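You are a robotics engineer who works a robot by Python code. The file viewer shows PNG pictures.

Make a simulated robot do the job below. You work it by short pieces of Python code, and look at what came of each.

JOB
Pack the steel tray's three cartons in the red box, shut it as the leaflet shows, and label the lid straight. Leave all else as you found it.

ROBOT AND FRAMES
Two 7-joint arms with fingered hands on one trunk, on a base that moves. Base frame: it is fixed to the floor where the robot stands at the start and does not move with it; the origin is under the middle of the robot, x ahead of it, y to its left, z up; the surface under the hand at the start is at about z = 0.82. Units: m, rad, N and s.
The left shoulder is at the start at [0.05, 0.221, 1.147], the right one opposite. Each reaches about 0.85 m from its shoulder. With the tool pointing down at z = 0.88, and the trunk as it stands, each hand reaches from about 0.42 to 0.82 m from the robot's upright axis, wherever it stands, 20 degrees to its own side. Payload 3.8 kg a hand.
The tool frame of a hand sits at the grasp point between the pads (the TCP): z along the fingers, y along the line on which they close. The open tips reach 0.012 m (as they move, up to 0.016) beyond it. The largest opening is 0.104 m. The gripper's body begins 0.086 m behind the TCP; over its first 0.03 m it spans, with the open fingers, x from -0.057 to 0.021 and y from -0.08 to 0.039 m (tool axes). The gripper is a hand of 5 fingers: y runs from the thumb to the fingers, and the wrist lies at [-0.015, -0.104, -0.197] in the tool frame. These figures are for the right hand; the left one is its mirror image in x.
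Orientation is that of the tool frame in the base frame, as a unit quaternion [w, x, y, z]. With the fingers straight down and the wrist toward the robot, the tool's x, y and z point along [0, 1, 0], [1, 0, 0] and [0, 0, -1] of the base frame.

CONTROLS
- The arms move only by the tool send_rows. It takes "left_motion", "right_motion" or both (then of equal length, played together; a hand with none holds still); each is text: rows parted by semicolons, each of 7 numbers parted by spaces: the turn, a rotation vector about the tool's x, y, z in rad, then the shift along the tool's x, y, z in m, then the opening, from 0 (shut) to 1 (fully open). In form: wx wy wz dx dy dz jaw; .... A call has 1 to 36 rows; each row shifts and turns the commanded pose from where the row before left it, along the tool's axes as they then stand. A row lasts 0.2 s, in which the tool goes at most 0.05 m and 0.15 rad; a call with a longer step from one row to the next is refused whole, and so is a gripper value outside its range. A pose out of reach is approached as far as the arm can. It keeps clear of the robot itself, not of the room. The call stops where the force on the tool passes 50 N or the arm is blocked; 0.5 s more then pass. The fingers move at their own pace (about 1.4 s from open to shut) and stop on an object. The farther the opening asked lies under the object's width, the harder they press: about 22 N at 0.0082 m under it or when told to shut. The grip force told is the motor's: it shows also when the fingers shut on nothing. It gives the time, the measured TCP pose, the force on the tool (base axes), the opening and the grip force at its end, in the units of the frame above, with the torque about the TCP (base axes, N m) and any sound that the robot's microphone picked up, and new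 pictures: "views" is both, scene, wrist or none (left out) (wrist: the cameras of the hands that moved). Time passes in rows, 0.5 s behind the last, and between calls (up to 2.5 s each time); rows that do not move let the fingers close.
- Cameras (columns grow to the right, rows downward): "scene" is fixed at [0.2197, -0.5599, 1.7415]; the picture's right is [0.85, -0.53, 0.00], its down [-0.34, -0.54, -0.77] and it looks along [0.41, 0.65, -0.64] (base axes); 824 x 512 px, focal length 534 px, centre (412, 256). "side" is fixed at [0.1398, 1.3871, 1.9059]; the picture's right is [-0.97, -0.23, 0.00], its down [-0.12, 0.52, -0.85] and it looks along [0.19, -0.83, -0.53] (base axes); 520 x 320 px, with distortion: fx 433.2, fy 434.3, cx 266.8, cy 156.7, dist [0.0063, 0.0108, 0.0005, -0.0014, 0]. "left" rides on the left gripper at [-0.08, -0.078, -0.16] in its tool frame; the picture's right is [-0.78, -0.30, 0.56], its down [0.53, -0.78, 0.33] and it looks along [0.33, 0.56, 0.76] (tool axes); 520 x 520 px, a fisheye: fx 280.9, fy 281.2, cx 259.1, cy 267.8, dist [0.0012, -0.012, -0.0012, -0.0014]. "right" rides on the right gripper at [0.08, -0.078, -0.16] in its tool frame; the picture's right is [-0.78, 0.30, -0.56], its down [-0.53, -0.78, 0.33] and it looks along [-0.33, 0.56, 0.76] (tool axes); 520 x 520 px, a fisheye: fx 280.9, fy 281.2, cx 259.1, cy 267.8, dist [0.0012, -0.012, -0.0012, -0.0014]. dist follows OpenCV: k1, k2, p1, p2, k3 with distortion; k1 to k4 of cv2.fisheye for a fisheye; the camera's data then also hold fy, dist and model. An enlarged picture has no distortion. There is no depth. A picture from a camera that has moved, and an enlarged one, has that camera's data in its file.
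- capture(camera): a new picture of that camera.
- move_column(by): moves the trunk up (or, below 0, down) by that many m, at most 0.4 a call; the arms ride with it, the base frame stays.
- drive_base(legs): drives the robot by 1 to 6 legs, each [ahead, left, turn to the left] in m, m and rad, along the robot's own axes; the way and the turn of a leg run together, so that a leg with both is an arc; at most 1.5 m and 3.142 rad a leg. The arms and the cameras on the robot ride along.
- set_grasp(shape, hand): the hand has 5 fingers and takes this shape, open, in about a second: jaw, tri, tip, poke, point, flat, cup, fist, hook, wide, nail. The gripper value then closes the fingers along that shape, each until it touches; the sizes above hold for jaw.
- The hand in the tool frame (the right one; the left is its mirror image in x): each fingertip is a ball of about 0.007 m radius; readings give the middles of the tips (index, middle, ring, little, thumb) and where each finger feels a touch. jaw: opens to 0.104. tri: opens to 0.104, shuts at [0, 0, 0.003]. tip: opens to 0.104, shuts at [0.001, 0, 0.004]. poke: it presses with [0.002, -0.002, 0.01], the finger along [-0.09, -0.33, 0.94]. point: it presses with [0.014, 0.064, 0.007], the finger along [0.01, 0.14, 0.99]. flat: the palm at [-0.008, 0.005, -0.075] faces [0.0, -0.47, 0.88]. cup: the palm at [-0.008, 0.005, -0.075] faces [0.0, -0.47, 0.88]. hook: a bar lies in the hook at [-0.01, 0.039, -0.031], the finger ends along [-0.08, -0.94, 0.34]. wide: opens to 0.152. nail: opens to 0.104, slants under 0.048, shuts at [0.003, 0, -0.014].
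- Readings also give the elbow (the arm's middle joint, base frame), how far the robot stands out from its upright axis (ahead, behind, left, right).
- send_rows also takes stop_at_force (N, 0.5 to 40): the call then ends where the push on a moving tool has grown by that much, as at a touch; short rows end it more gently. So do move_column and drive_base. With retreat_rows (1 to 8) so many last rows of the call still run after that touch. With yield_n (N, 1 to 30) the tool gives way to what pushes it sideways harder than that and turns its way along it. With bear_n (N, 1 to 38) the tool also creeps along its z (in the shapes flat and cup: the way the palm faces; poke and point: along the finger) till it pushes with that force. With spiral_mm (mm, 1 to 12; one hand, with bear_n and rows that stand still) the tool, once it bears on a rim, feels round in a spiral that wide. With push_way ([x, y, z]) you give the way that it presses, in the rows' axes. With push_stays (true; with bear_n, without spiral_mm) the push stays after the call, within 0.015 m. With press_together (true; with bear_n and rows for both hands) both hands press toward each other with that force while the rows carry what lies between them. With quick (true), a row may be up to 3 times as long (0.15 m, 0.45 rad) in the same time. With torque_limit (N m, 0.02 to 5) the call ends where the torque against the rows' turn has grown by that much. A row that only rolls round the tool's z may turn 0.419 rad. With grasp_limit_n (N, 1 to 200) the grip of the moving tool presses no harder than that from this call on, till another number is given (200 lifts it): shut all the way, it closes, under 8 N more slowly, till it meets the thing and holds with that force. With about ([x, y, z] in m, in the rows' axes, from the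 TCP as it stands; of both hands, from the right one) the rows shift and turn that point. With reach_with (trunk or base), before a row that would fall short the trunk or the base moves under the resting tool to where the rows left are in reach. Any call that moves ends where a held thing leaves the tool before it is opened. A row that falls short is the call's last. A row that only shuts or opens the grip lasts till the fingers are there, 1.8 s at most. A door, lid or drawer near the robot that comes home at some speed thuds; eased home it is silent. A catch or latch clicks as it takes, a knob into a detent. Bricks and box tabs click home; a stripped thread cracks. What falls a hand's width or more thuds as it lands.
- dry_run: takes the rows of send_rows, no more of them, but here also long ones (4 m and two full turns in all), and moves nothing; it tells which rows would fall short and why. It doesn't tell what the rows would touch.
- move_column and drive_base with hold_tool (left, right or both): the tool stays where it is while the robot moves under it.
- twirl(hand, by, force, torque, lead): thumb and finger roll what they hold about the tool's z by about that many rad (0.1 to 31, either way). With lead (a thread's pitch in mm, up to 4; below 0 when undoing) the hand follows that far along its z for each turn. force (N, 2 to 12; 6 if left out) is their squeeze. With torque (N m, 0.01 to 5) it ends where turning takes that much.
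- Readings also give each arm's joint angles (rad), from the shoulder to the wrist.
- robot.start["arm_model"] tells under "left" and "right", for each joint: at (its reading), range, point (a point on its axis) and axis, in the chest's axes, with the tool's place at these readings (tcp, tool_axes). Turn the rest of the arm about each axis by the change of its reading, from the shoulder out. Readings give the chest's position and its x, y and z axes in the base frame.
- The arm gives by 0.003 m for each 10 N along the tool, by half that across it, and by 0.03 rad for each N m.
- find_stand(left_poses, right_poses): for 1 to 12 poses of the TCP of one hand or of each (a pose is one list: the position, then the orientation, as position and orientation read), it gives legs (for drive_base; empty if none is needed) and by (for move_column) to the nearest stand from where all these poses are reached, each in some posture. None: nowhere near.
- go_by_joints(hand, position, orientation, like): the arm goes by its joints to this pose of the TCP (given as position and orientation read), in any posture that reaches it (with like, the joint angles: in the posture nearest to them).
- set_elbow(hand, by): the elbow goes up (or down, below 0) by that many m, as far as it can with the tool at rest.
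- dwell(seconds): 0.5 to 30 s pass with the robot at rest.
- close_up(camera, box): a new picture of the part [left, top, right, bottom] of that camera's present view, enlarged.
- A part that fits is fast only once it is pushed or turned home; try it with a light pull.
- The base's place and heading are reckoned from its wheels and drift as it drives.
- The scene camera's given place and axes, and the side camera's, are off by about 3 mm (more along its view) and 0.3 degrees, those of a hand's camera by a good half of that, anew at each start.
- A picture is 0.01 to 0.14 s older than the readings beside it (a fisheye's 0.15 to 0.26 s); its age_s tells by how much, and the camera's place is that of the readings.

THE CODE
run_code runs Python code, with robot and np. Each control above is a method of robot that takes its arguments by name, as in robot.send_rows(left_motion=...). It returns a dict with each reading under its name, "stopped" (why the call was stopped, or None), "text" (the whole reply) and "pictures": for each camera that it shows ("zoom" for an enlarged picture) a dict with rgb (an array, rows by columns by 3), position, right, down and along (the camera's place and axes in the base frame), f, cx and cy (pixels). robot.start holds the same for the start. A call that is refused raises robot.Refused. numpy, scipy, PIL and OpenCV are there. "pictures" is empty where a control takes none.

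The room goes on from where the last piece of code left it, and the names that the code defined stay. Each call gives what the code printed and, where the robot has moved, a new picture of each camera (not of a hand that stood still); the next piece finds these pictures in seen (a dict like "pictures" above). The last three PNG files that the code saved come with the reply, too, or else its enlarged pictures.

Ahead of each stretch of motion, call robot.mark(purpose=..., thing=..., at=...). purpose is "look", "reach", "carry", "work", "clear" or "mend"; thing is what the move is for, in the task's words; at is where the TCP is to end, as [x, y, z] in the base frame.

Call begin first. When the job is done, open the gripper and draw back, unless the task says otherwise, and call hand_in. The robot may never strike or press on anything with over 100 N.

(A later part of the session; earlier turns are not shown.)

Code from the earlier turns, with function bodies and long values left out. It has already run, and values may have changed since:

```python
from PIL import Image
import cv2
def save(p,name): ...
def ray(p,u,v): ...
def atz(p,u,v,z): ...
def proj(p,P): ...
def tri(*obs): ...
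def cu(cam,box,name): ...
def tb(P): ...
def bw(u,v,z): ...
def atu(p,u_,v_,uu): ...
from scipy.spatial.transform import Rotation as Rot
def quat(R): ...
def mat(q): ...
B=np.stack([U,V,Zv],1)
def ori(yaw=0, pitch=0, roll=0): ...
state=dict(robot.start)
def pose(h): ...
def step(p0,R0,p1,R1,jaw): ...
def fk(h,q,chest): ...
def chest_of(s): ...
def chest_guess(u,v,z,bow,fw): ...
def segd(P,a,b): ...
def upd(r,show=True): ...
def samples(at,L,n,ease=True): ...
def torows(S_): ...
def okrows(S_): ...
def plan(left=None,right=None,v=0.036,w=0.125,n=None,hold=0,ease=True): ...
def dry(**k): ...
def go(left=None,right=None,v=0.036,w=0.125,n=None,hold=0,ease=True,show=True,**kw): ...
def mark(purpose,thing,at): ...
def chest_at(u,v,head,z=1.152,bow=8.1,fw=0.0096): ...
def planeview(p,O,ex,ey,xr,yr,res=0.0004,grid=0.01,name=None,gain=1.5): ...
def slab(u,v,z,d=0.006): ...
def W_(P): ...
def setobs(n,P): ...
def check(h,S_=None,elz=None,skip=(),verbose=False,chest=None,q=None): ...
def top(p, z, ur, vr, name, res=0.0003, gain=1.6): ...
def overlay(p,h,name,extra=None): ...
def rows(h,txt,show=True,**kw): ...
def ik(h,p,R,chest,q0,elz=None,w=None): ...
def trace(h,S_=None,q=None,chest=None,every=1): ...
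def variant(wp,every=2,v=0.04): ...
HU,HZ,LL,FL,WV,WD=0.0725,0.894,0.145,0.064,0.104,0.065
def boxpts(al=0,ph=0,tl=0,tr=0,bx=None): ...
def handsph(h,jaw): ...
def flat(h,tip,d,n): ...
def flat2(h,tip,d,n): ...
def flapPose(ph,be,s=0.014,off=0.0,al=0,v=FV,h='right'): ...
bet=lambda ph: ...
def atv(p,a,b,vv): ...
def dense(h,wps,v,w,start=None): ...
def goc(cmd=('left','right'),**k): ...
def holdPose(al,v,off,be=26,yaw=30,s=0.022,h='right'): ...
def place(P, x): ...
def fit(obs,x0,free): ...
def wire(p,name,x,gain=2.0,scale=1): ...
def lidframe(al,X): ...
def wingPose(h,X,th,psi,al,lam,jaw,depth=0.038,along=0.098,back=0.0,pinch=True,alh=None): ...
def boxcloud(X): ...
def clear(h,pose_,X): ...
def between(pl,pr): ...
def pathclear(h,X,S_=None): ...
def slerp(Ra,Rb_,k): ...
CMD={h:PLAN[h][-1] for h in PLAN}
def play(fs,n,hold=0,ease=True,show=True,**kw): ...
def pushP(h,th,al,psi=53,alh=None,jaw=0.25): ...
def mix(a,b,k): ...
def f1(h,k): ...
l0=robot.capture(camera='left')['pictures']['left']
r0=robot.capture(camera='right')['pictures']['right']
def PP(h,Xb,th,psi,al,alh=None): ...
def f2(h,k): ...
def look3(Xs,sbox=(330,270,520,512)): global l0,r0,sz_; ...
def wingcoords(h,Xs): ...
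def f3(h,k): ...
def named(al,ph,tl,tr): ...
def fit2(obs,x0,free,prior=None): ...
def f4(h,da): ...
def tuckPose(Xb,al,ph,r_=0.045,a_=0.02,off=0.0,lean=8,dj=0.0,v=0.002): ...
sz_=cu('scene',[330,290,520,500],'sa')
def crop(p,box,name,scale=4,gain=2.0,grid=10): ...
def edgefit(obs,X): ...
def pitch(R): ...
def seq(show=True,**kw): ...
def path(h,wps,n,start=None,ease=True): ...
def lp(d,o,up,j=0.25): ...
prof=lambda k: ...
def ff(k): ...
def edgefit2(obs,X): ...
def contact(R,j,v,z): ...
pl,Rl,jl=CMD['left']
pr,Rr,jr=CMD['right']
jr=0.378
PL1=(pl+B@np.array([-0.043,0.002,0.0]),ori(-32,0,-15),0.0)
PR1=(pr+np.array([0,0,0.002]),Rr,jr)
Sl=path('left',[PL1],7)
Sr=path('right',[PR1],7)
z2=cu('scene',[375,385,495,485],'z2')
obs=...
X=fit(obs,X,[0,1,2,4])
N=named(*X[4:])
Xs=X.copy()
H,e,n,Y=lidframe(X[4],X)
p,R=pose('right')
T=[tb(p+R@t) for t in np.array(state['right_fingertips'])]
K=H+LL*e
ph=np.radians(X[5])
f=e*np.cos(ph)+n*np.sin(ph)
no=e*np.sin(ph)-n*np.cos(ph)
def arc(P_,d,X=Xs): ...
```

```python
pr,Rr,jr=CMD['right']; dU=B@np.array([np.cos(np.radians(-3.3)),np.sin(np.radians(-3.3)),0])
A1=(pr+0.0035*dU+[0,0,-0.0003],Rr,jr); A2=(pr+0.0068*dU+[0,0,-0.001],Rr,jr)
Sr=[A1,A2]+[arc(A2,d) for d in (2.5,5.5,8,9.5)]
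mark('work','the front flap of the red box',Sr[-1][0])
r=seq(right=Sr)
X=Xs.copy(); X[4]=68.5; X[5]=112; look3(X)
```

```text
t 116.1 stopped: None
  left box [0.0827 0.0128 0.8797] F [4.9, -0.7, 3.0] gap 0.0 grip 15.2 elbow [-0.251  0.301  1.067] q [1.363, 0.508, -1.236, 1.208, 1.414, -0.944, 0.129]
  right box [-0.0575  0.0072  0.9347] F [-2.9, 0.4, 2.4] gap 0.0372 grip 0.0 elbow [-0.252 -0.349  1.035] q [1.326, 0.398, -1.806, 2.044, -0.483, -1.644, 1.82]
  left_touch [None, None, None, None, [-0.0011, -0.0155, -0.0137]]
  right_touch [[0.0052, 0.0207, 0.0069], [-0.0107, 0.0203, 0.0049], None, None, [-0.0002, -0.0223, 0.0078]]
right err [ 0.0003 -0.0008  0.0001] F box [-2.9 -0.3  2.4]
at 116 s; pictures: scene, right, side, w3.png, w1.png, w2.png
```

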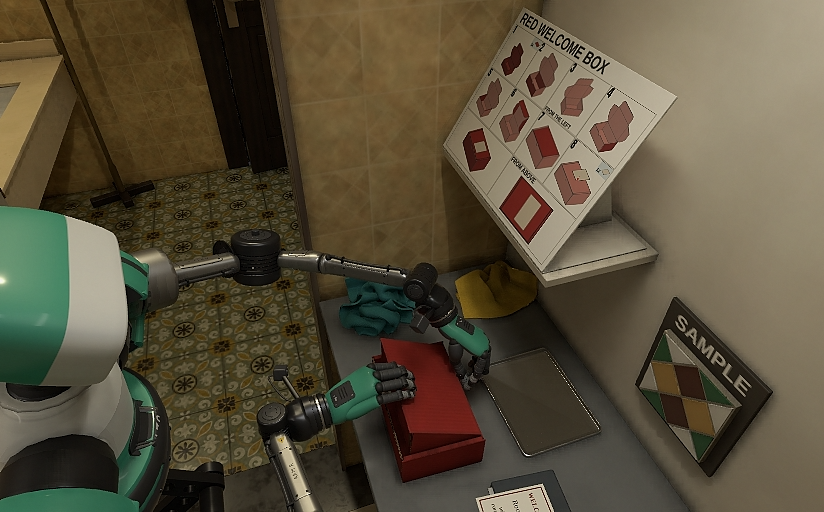

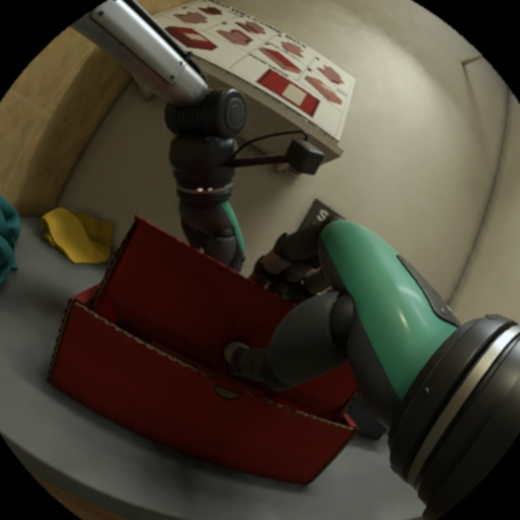

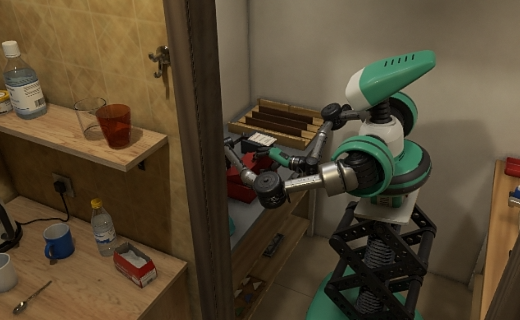

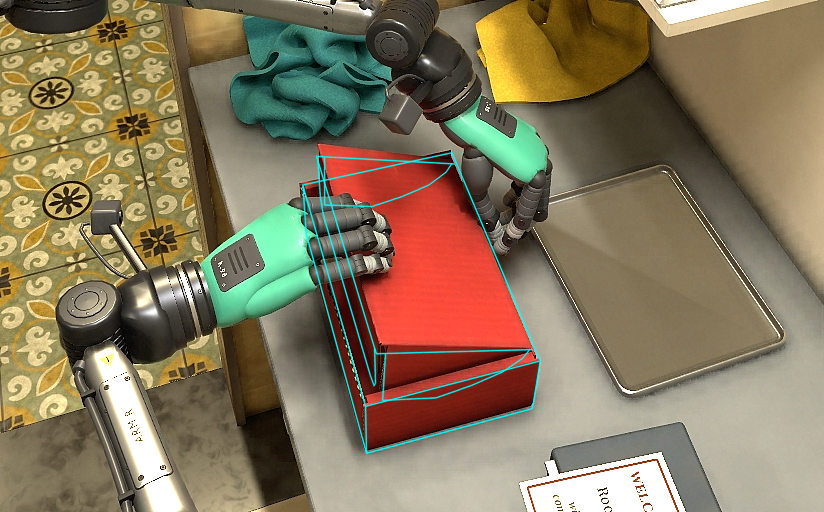

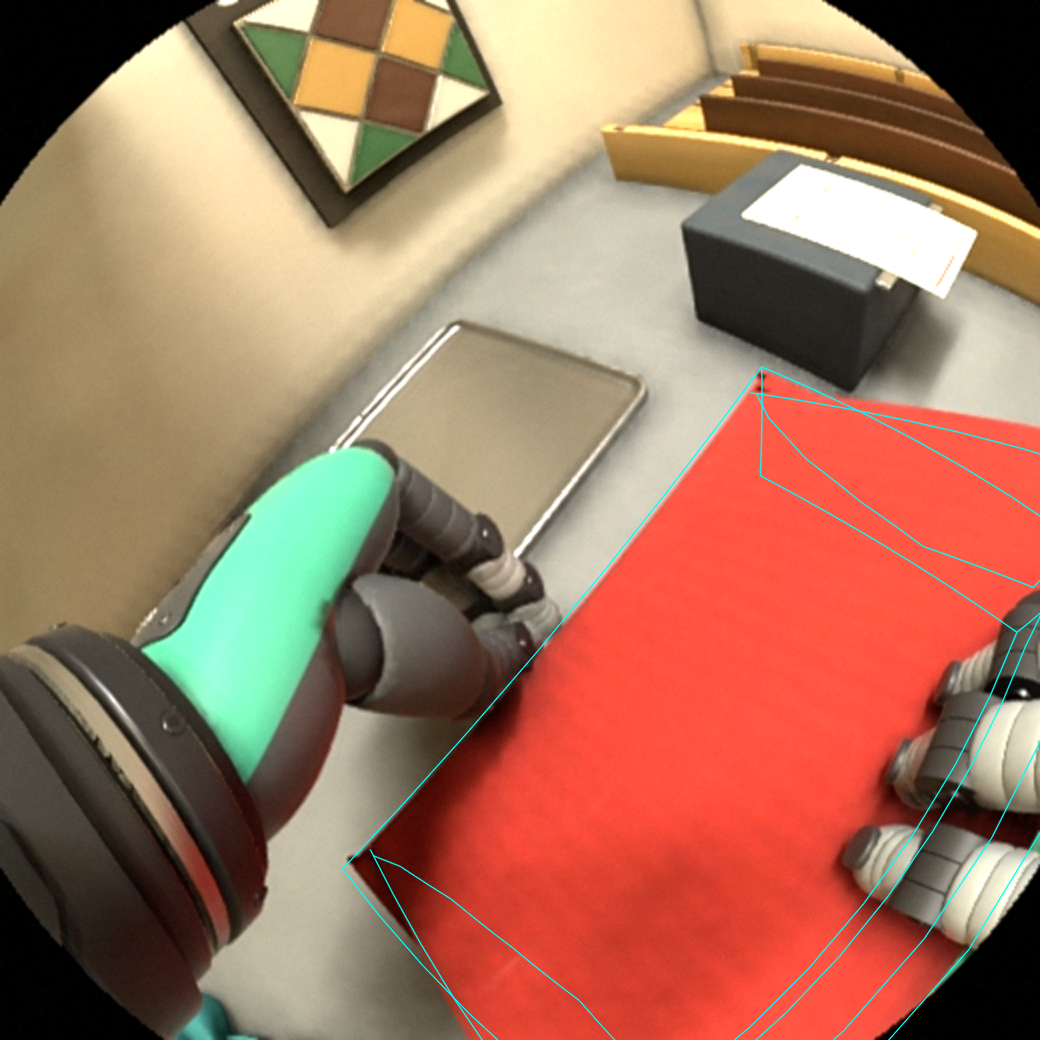

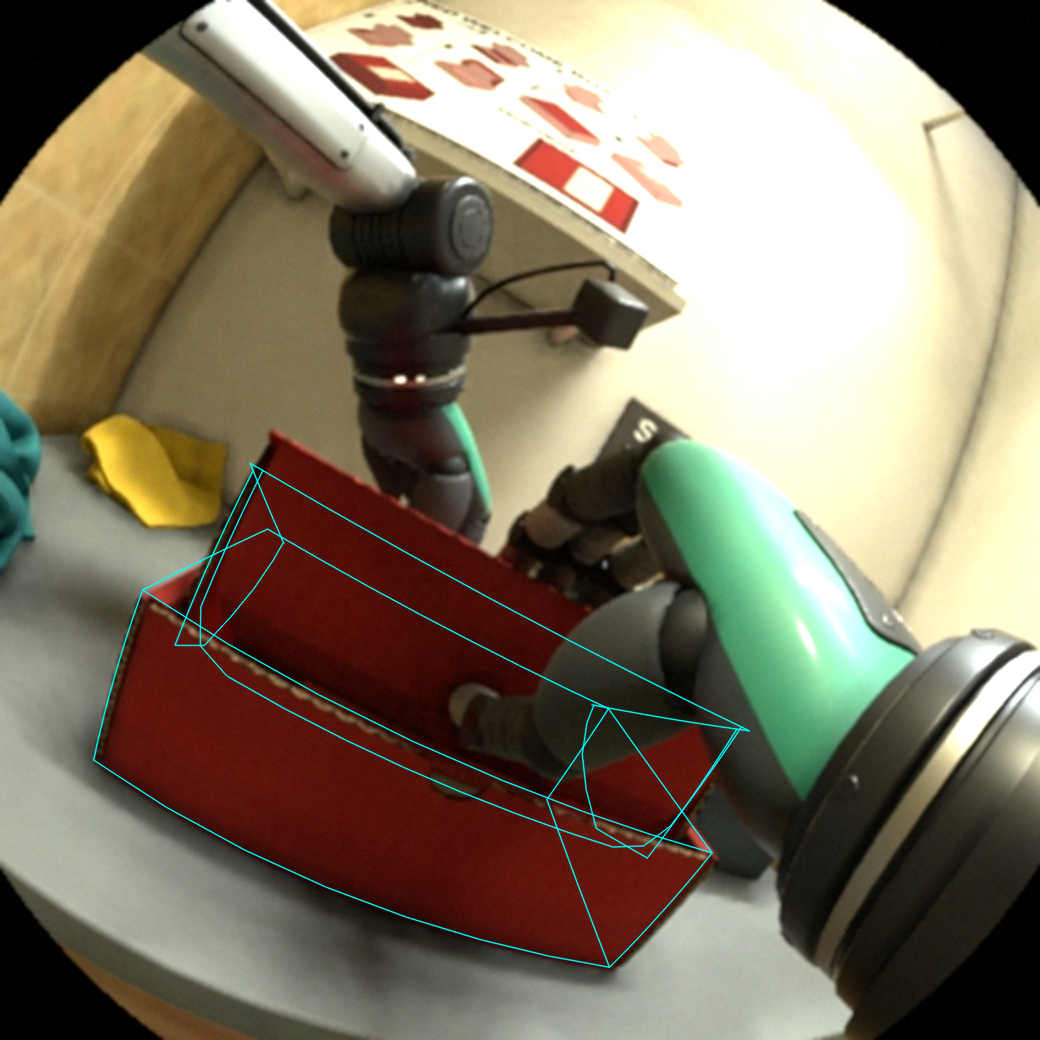

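```python
X=fit([(r0,'KL',135.5,215),(sz_,'KR',380,346)],X,[4]); Xs[4]=X[4]; Xs[5]=115
def Ft(j): return np.array([-0.0025,0.0068+0.052*j,0.004])
pr,Rr,jr=CMD['right']; F0=pr+Rr@Ft(jr); H,e,n,Y=lidframe(Xs[4],Xs); Hw=W_(H); Yw=B@Y
print('F',tb(F0),'a,off',LL-(tb(F0)-H)@e,-(tb(F0)-H)@n)
def fp(dal,dp,j):
    Q=Rot.from_rotvec(-Yw*np.radians(dal)).as_matrix(); R=Rot.from_rotvec(-Yw*np.radians(dp)).as_matrix()@Rr
    return (Hw+Q@(F0-Hw)-R@Ft(j),R,j)
rem=88-Xs[4]
steps=[(2,0,jr),(4.2,-4,jr+0.01),(6.3,-10,jr+0.05),(9,-15,jr+0.11),(13,-17,jr+0.18),(17.5,-17,0.6),(rem-1.5,-17,0.6),(rem,-17,0.6)]
Sr=[fp(*s_) for s_ in steps]
for s_,P_ in zip(steps,Sr):
    X2=Xs.copy(); X2[4]+=s_[0]; X2[5]=104 if s_[0]>4 else 112
    print(s_,tb(P_[0]),pitch(P_[1]),clear('right',P_,X2),'thumb',tb(P_[0]+P_[1]@np.array([0,-0.008-0.052*P_[2],0.003])))
check('right',Sr,skip=('lid','walls'))
```

```text
u,v,yaw,tilt,al,ph,tl,tr [ -0.0043   0.0028  -3.2714   0.      63.9553 112.      90.      90.    ] res mm [1.2 1.7]
F [-0.0384  0.0054  0.9531] a,off 0.023237057795065935 0.006306943872177959
(2, 0, 0.378) [-0.0597  0.0081  0.9309] 53.0 {'lid': (-0.001, 'finger'), 'flap': (0.0, 'thumb'), 'walls': (0.003, 'thumb')} thumb [-0.074   0.009   0.9071]
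(4.2, -4, 0.388) [-0.0633  0.0083  0.9277] 49.0 {'lid': (-0.001, 'finger'), 'flap': (-0.001, 'thumb'), 'walls': (0.0, 'thumb')} thumb [-0.0796  0.0093  0.9045]
(6.3, -10, 0.428) [-0.0684  0.0086  0.9245] 43.1 {'lid': (-0.001, 'finger'), 'flap': (0.008, 'thumb'), 'walls': (0.003, 'thumb')} thumb [-0.0885  0.0098  0.9017]
(9, -15, 0.488) [-0.0743  0.0089  0.9194] 38.1 {'lid': (-0.002, 'finger'), 'flap': (0.013, 'finger'), 'walls': (0.011, 'thumb')} thumb [-0.0988  0.0103  0.8966]
(13, -17, 0.558) [-0.0804  0.0092  0.9102] 36.1 {'lid': (-0.002, 'finger'), 'flap': (0.014, 'finger'), 'walls': (0.021, 'thumb')} thumb [-0.1086  0.0107  0.8861]
(17.5, -17, 0.6) [-0.0844  0.0094  0.8996] 36.1 {'lid': (-0.002, 'finger'), 'flap': (0.015, 'finger')} thumb [-0.1144  0.011   0.8742]
(np.float64(22.544654263115376), -17, 0.6) [-0.0861  0.0095  0.889 ] 36.1 {'lid': (-0.002, 'finger'), 'flap': (0.015, 'finger'), 'walls': (0.018, 'finger')} thumb [-0.1161  0.0111  0.8636]
(np.float64(24.044654263115376), -17, 0.6) [-0.0864  0.0095  0.8858] 36.1 {'lid': (-0.002, 'finger'), 'flap': (0.016, 'finger'), 'walls': (0.016, 'finger')} thumb [-0.1164  0.0111  0.8604]
right {} ikerr 0.0 elbow end [-0.263 -0.353  1.022] min z 1.022 q [ 1.26  0.41 -1.73  2.08 -0.23 -1.61  1.79]
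at 116 s; pictures: none, as the robot has not moved
```

```python
mark('work','the lid of the red box',Sr[-1][0])
r=seq(right=Sr)
X=Xs.copy(); X[4]=88; X[5]=92; look3(X)
```

```text
t 118.2 stopped: None
  left box [0.0813 0.0118 0.878 ] F [2.0, -1.3, 2.7] gap 0.0 grip 14.7 elbow [-0.25   0.297  1.066] q [1.361, 0.508, -1.237, 1.21, 1.414, -0.942, 0.129]
  right box [-0.085   0.0093  0.8859] F [1.0, 0.9, 3.1] gap 0.0626 grip 0.1 elbow [-0.258 -0.355  1.022] q [1.26, 0.41, -1.733, 2.08, -0.239, -1.613, 1.792]
  left_touch [None, None, None, None, [-0.0035, -0.0167, -0.0151]]
  right_touch [None, [-0.0153, 0.0405, 0.0118], None, None, None]
right err [ 0.0015 -0.0001  0.0001] F box [0.8 1.1 3.1]
at 118 s; pictures: scene, right, side, w3.png, w1.png, w2.png
```

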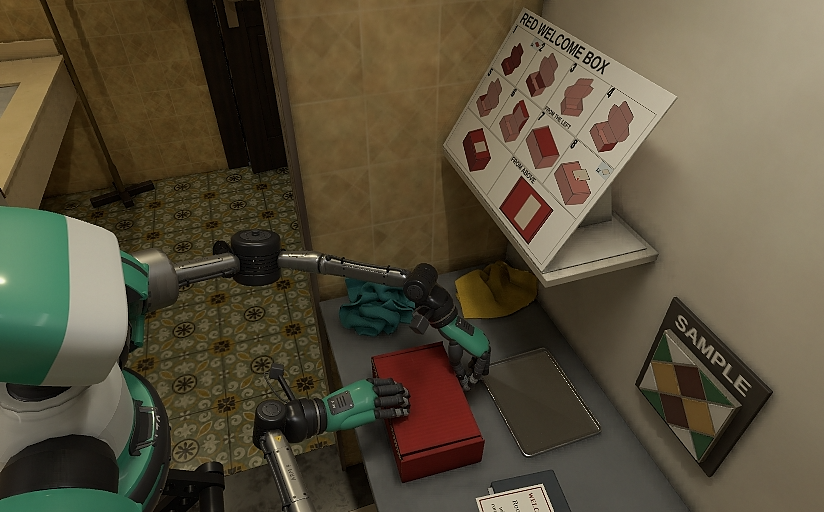

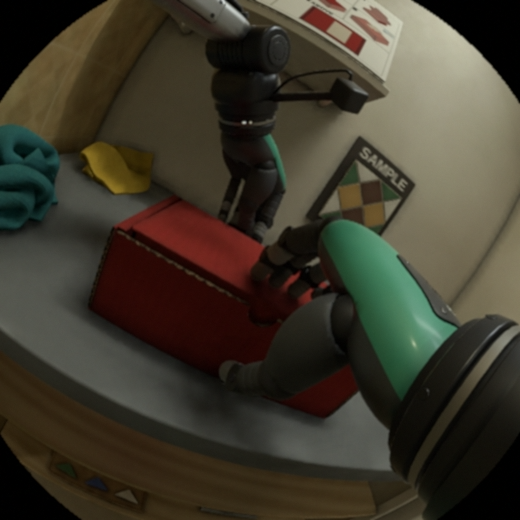

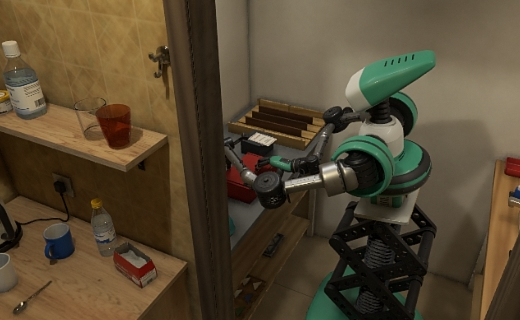

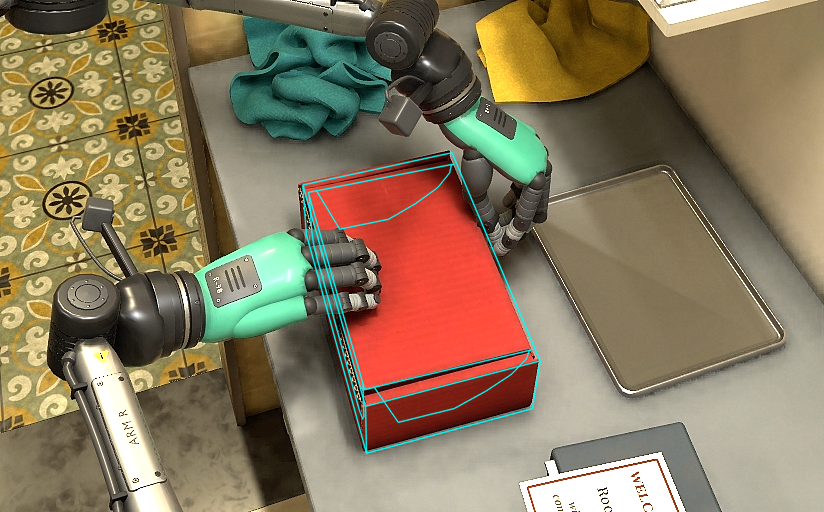

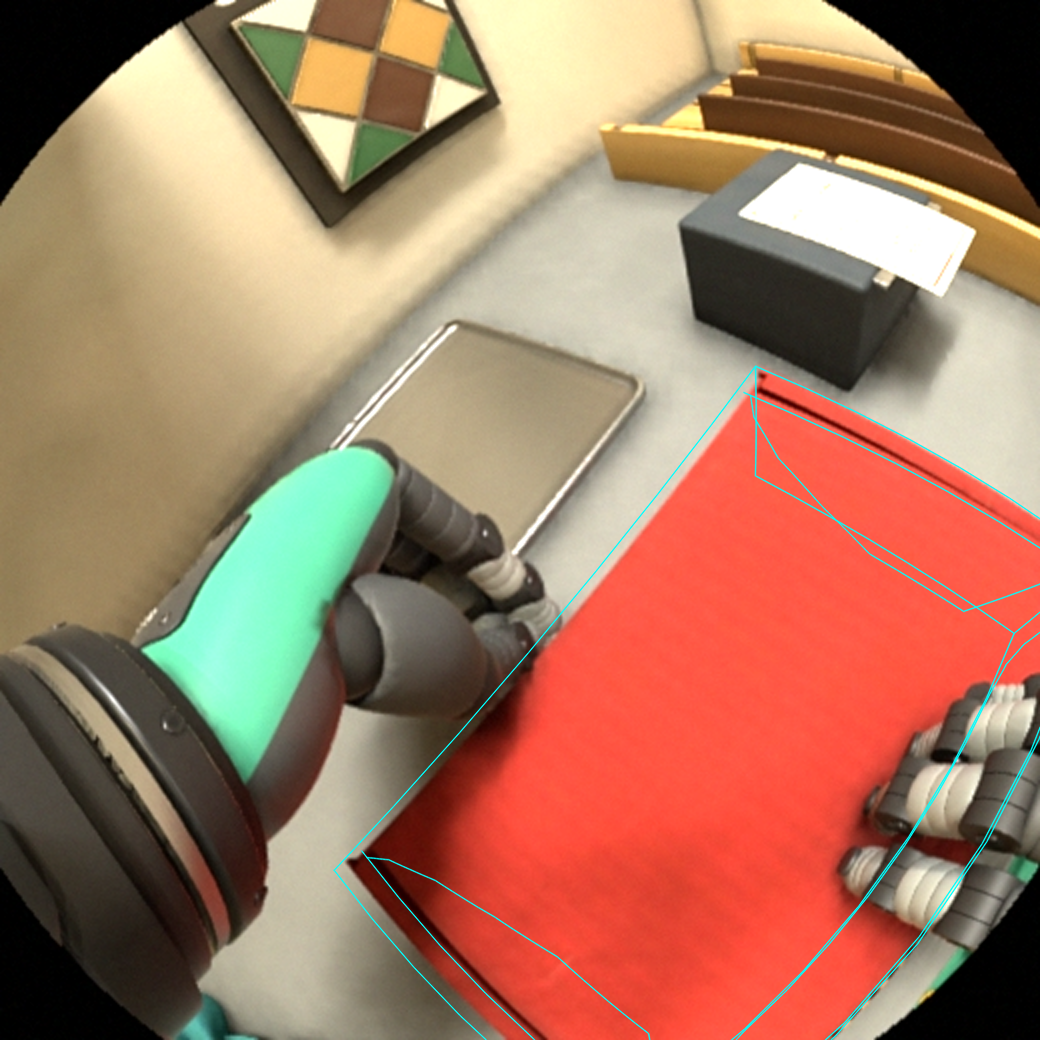

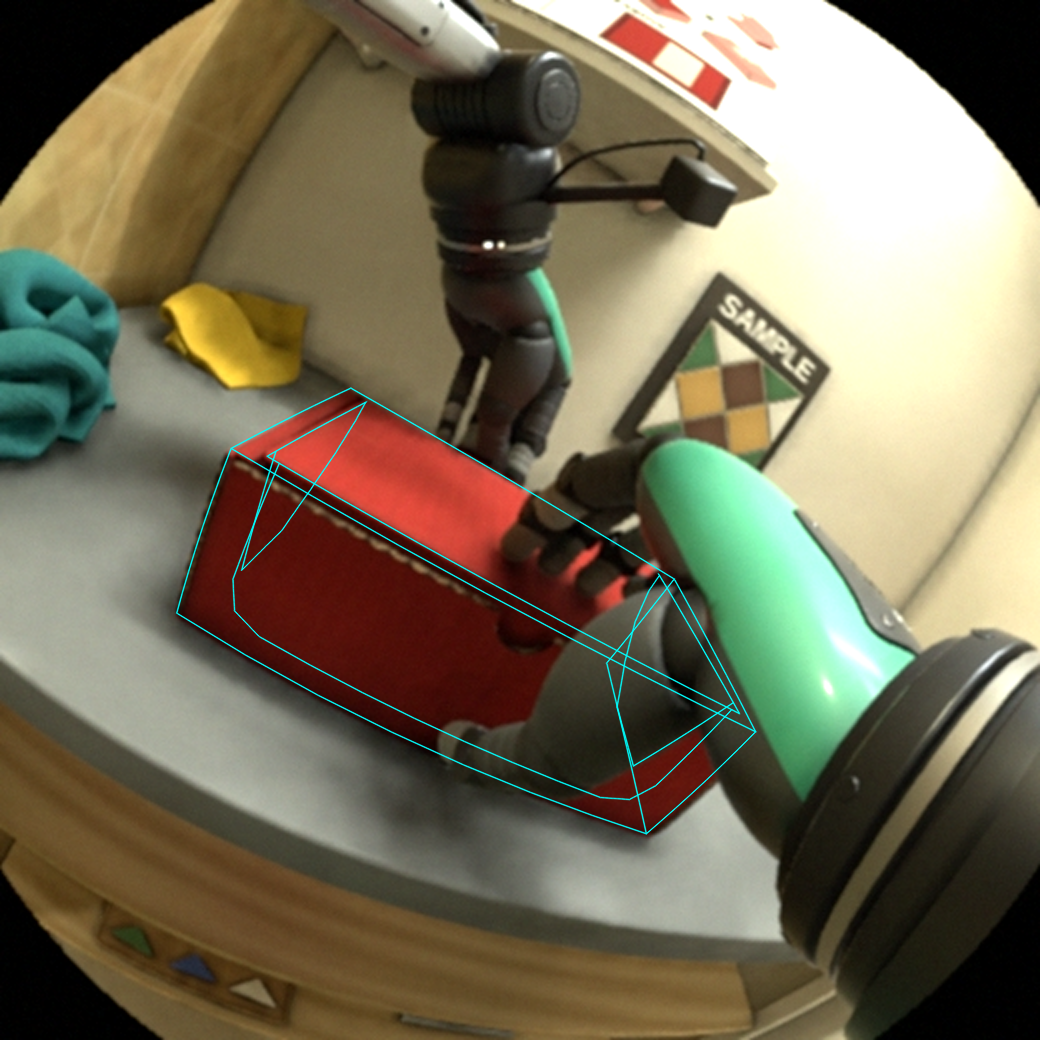

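```python
pr,Rr,jr=CMD['right']
Sr=[(pr-[0,0,d],Rr,jr) for d in (0.004,0.008,0.012,0.016)]
mark('work','the lid of the red box',Sr[-1][0])
r=seq(right=Sr,stop_at_force=7)
print(r['text'][-400:])
X=Xs.copy(); X[4]=90; X[5]=90; look3(X)
```

```text
t 119.6 stopped: stopped in row 4 (right hand): the force on the tool changed by as much as was asked; the commanded pose now lies on the row's line, as far along as the tool got
  left box [0.0809 0.0116 0.8775] F [0.5, -0.4, -1.0] gap 0.0 grip 14.3 elbow [-0.25   0.297  1.066] q [1.36, 0.51, -1.237, 1.213, 1.412, -0.941, 0.131]
  right box [-0.0838  0.0076  0.8813] F [0.1, 0.1, 4.9] gap 0.061 grip 0.1 elbow [-0.262 -0.353  1.024] q [1.264, 0.414, -1.752, 2.073, -0.251, -1.607, 1.81]
  left_touch [None, None, None, None, [-0.0028, -0.0183, -0.0144]]
  right_touch [None, [-0.0147, 0.038, 0.0122], None, None, None]
right err [ 0.0026 -0.0019  0.0115] F box [0.1 0.1 4.9]
up): [-0.226, 0.23]
robot x, y, heading: [0.0113, 0.0232, -0.235]
stands out: [0.703, 0.327, 0.416, 0.369]
chest position: [0.0187, 0.0178, 1.1532]
chest axes: [[0.9628, -0.2315, -0.1395], [0.2338, 0.9723, 0.0], [0.1356, -0.0326, 0.9902]]
stopped in row 4 (right hand): the force on the tool changed by as much as was asked; the commanded pose now lies on the row's line, as far along as the tool got
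at 120 s; pictures: scene, right, side, w3.png, w1.png, w2.png
```

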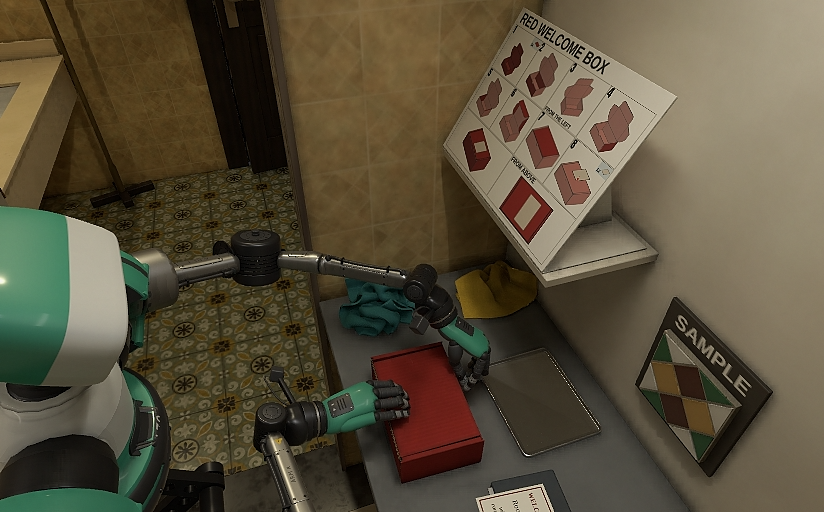

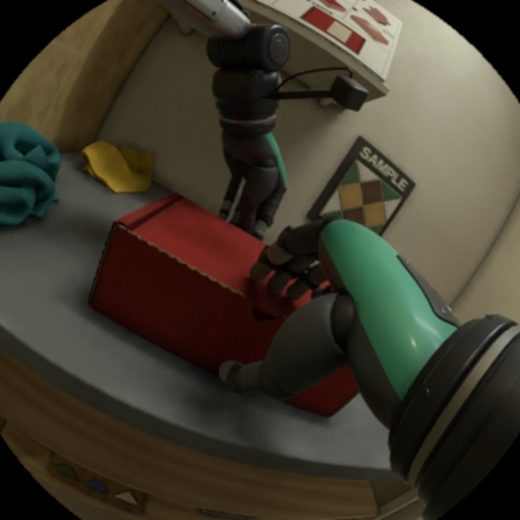

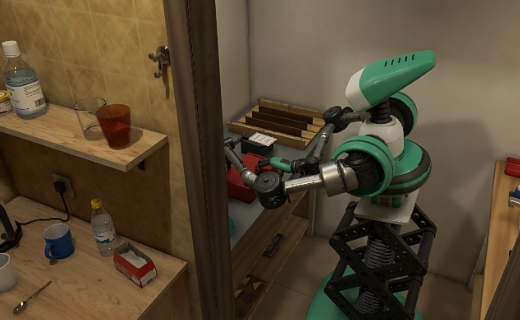

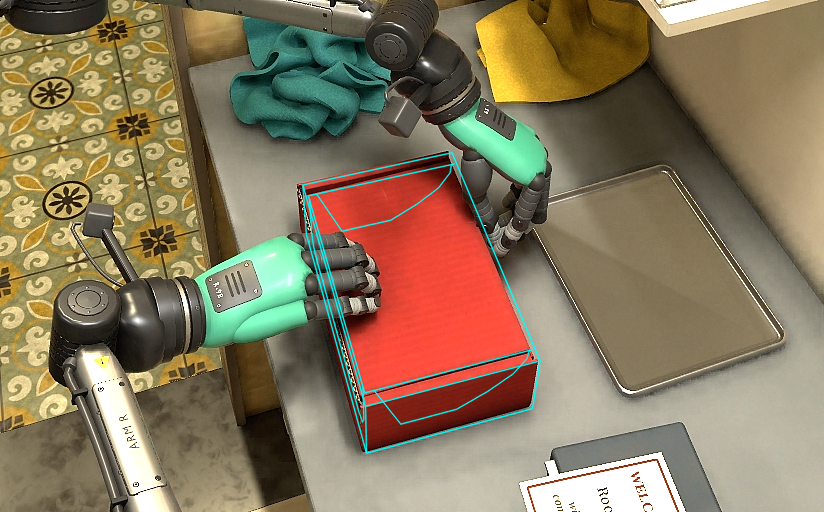

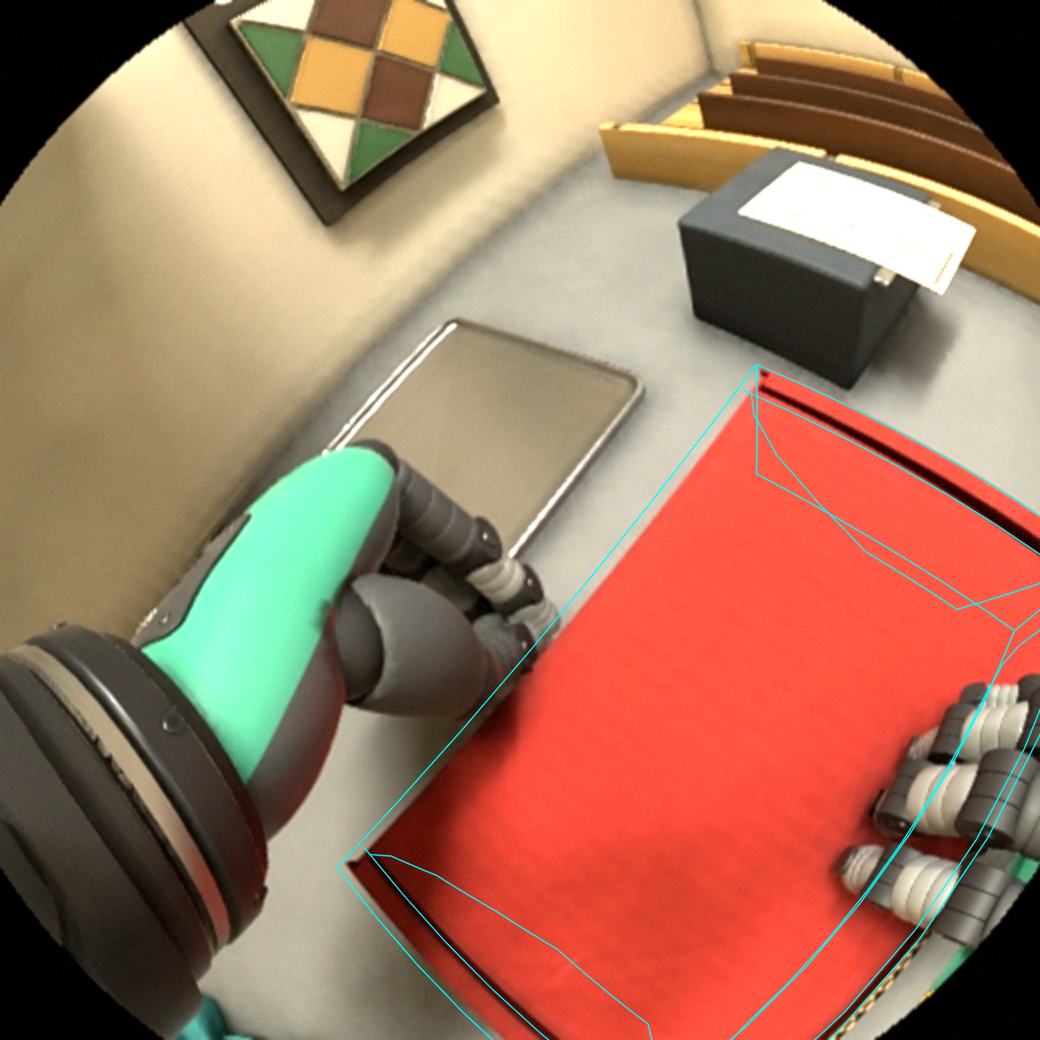

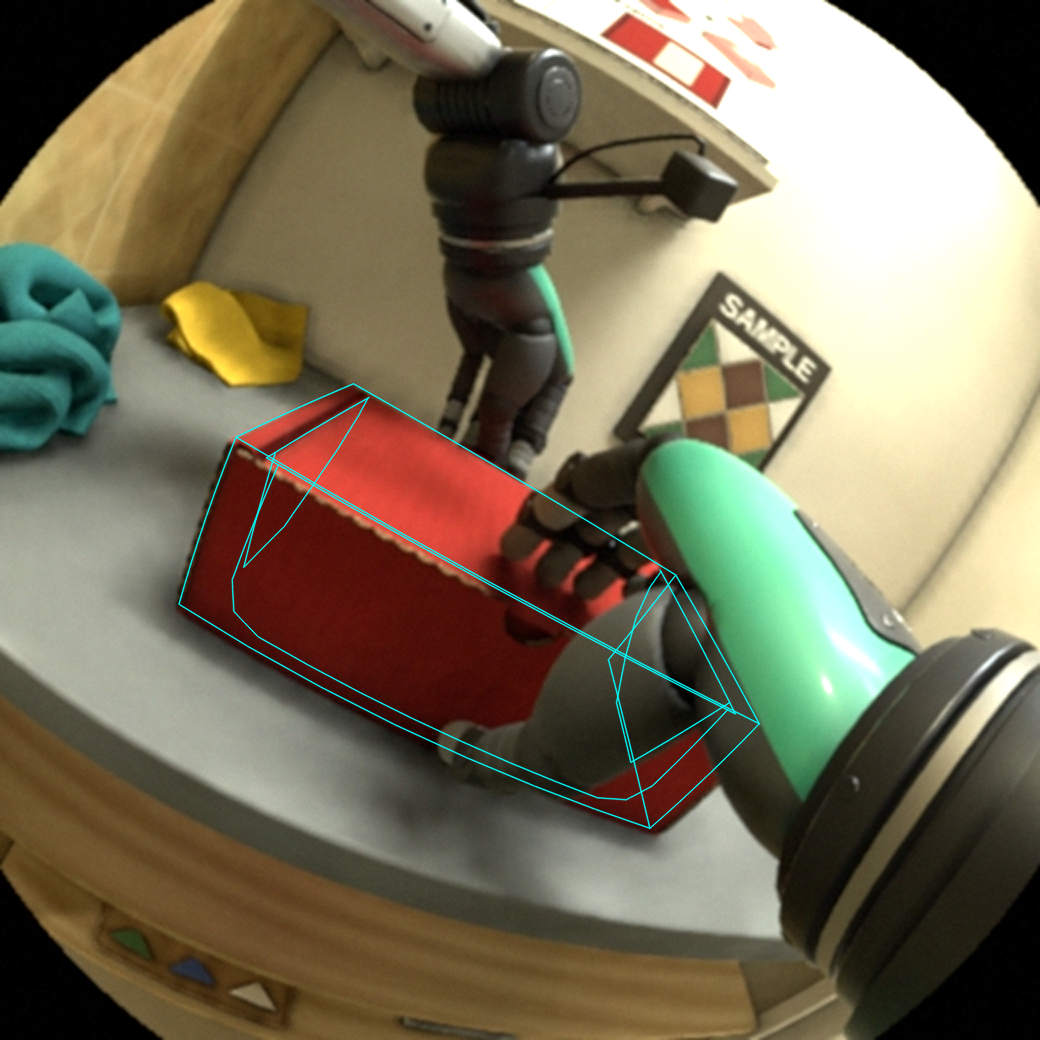

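```python
CMD['right']=(np.array([pr[0],pr[1],state['right_position'][2]]),Rr,jr)
zl=cu('left',[330,50,510,210],'zl')
zs=cu('scene',[465,452,581,512],'zs')
zd=cu('side',[232,118,292,168],'zd')
for p_,n_ in ((zl,'zl'),(zs,'zs'),(zd,'zd')): print(n_,p_['rgb'].shape)
crop(zl,(0,0,zl['rgb'].shape[1],zl['rgb'].shape[0]),'c1',2,gain=1.2,grid=10)
crop(zs,(0,0,824,512),'c2',1,gain=1.2,grid=20)
crop(zd,(0,0,520,320),'c3',2,gain=1.3,grid=10)
```

```text
zl (520, 520, 3)
zs (512, 824, 3)
zd (321, 520, 3)
at 120 s; pictures: c1.png, c2.png, c3.png
```

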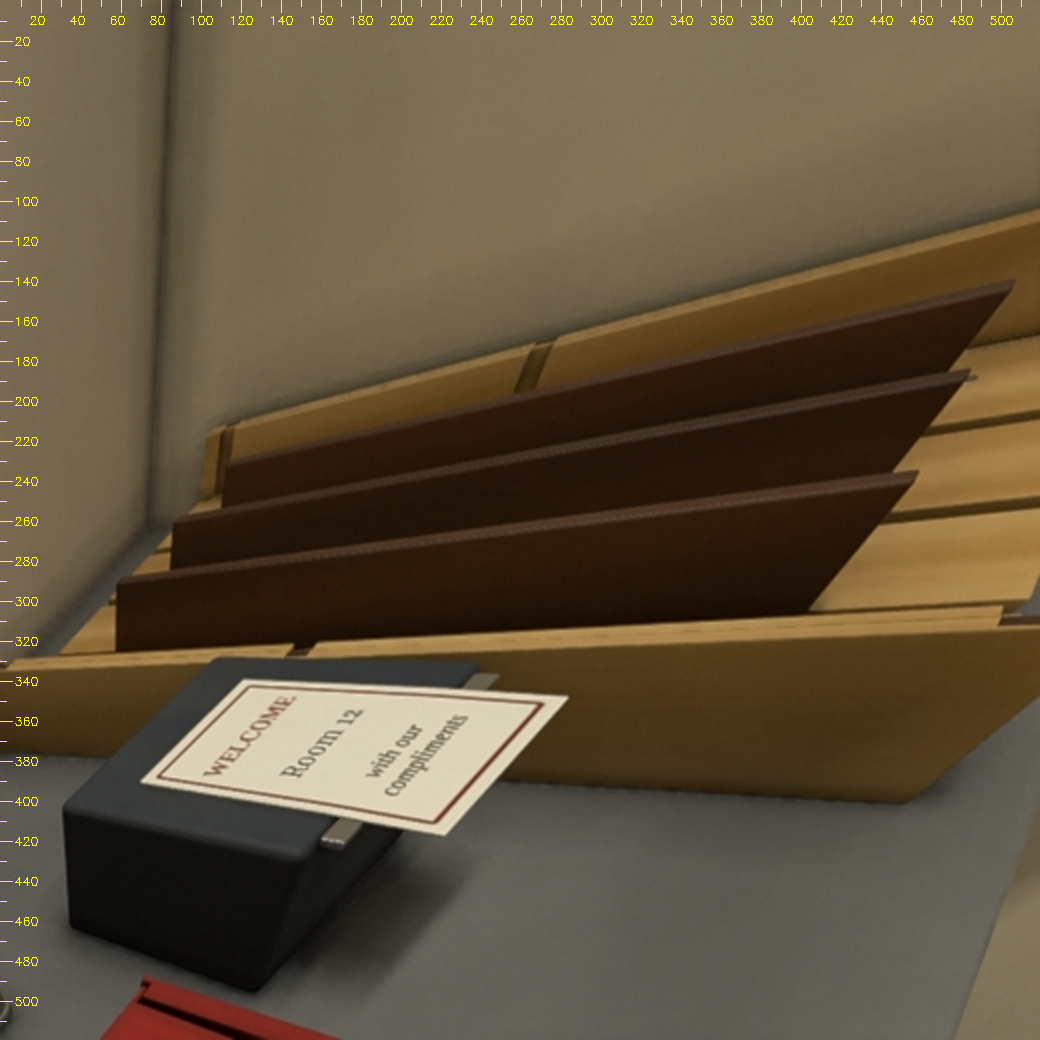

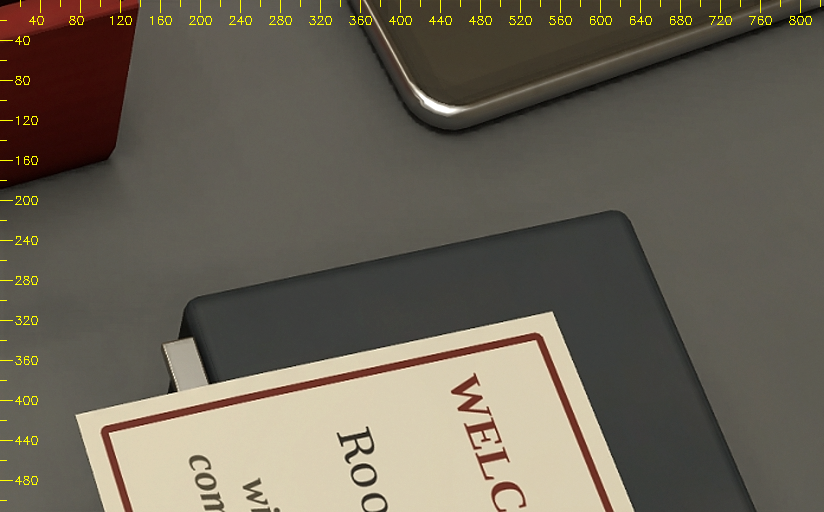

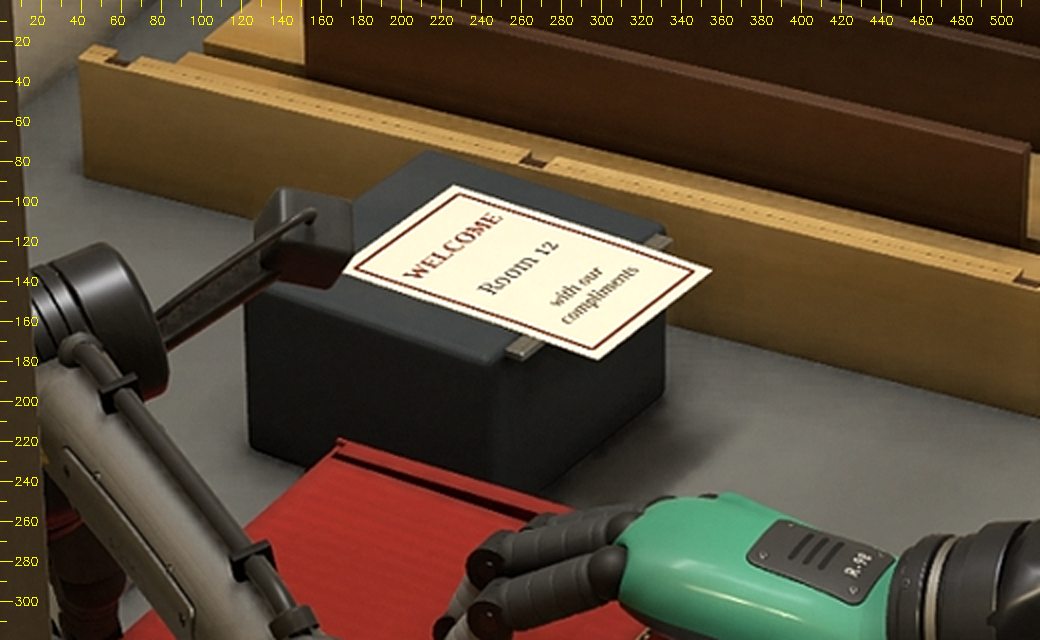

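```python
CL_={'NL':(221.5,416.7),'FL':(69.5,390.3),'FR':(121,338.7),'NR':(284,347.5)}
CS_={'NL':(75.5,415),'FL':(552.5,311)}
CD_={'NL':(299,179),'FL':(170,135),'FR':(226,91.3),'NR':(355.5,134.5)}
for k in CL_:
    o=[(zl,*CL_[k]),(zd,*CD_[k])]+([(zs,*CS_[k])] if k in CS_ else [])
    if k in CS_:
        P,e_=tri(o[0],o[2]); print(k,'left+scene',tb(P),e_); P,e_=tri(o[1],o[2]); print(k,'side+scene',tb(P),e_)
    for z in (0.894,0.896,0.898): print('   ',k,z,[tb(atz(*x,z))[:2] for x in o])
print('bar',[tb(atz(zs,a,b,0.8955)) for a,b in ((162,343),(192,337),(178,392),(209,385))])
print('stand', [tb(atz(zs,a,b,0.895)) for a,b in ((185,298),(626,208))], tb(atz(zl,128,495,0.82)), tb(atz(zl,34,463,0.82)))
zf=cu('scene',[440,5,680,275],'zf')
```

```text
NL left+scene [ 0.0051 -0.2052  0.8941] [0.0005, 0.0005]
NL side+scene [ 0.0037 -0.2071  0.8977] [0.0009, 0.0009]
    NL 0.894 [array([ 0.0046, -0.2051]), array([ 0.0055, -0.2125]), array([ 0.0056, -0.2052])]
    NL 0.896 [array([ 0.0045, -0.2023]), array([ 0.004 , -0.2094]), array([ 0.005, -0.206])]
    NL 0.898 [array([ 0.0044, -0.1995]), array([ 0.0025, -0.2064]), array([ 0.0045, -0.2069])]
FL left+scene [ 0.1173 -0.2196  0.8953] [0.0017, 0.0017]
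FL side+scene [ 0.1159 -0.221   0.8986] [0.0017, 0.0017]
    FL 0.894 [array([ 0.1162, -0.2208]), array([ 0.1176, -0.2273]), array([ 0.1196, -0.2185])]
    FL 0.896 [array([ 0.1147, -0.2178]), array([ 0.1159, -0.2242]), array([ 0.1187, -0.2193])]
    FL 0.898 [array([ 0.1132, -0.2148]), array([ 0.1142, -0.2212]), array([ 0.1179, -0.2201])]
    FR 0.894 [array([ 0.1068, -0.295 ]), array([ 0.1113, -0.304 ])]
    FR 0.896 [array([ 0.1054, -0.2911]), array([ 0.1096, -0.3007])]
    FR 0.898 [array([ 0.1041, -0.2872]), array([ 0.108 , -0.2975])]
    NR 0.894 [array([-0.0053, -0.2784]), array([-0.0035, -0.2879])]
    NR 0.896 [array([-0.0053, -0.2747]), array([-0.0049, -0.2847])]
    NR 0.898 [array([-0.0052, -0.271 ]), array([-0.0064, -0.2816])]
bar [array([ 0.0307, -0.197 ,  0.8955]), array([ 0.0378, -0.1979,  0.8955]), array([ 0.0293, -0.2085,  0.8955]), array([ 0.0366, -0.2093,  0.8955])]
stand [array([ 0.0404, -0.1888,  0.895 ]), array([ 0.148 , -0.2024,  0.895 ])] [ 0.04   -0.1921  0.82  ] [ 0.1458 -0.2038  0.82  ]
at 120 s; pictures: zf.png
```

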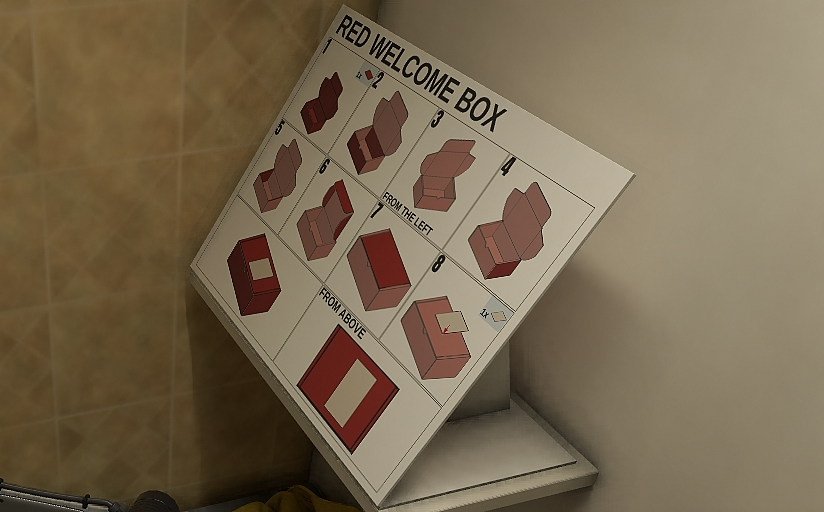

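```python
zf2=cu('scene',[485,168,570,248],'zf2')
im=np.asarray(zf2['rgb']).astype(np.uint8)
red=((im[...,0].astype(int)-im[...,1])>25).astype(np.uint8)
n_,lab,st,_=cv2.connectedComponentsWithStats(red); k=1+np.argmax(st[1:,4]); M=(lab==k).astype(np.uint8)
cs,hh=cv2.findContours(M,cv2.RETR_CCOMP,cv2.CHAIN_APPROX_NONE)
def quad(c):
    c=c.reshape(-1,2).astype(float); hull=cv2.convexHull(c.astype(np.float32))
    for ep in np.arange(2,40):
        a=cv2.approxPolyDP(hull,ep,True).reshape(-1,2)
        if len(a)==4: break
    L=[]
    for i in range(4):
        p,q=a[i],a[(i+1)%4]; d=(q-p)/np.linalg.norm(q-p); t=(c-p)@d/np.linalg.norm(q-p); s=np.abs((c-p)@np.array([-d[1],d[0]]))
        pts=c[(t>0.12)&(t<0.88)&(s<4)]; vx,vy,x0,y0=cv2.fitLine(pts.astype(np.float32),cv2.DIST_HUBER,0,0.01,0.01).ravel(); L.append(np.cross([x0,y0,1],[x0+vx,y0+vy,1]))
    Q=[np.cross(L[i-1],L[i]) for i in range(4)]; return np.array([q[:2]/q[2] for q in Q])
cs=sorted(cs,key=cv2.contourArea,reverse=True); Qo=quad(cs[0]); print(Qo.round(1))
# order: back-left (top), back-right (right), front-right (bottom), front-left (left)
o=[np.argmin(Qo[:,1]),np.argmax(Qo[:,0]),np.argmax(Qo[:,1]),np.argmin(Qo[:,0])]
dst=np.array([[0,0],[233,0],[233,148],[0,148]],np.float32)*4+30
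Hm=cv2.getPerspectiveTransform(Qo[o].astype(np.float32),dst)
out=cv2.warpPerspective(np.clip(im*1.8,0,255).astype(np.uint8),Hm,(992,652),flags=cv2.INTER_CUBIC); Image.fromarray(out).save('c1.png')
Qi=quad(cs[1]); print(((cv2.perspectiveTransform(Qi[None].astype(np.float32),Hm)[0]-30)/4-[116.5,74]).round(1))
```

```text
[[380.9  62.8]
 [573.8 271.8]
 [418.9 482.3]
 [242.9 262.6]]
[[-25.6 -57.3]
 [ 55.8 -57.3]
 [ 56.   60.1]
 [-25.1  60.1]]
at 120 s; pictures: zf2.png, c1.png
```

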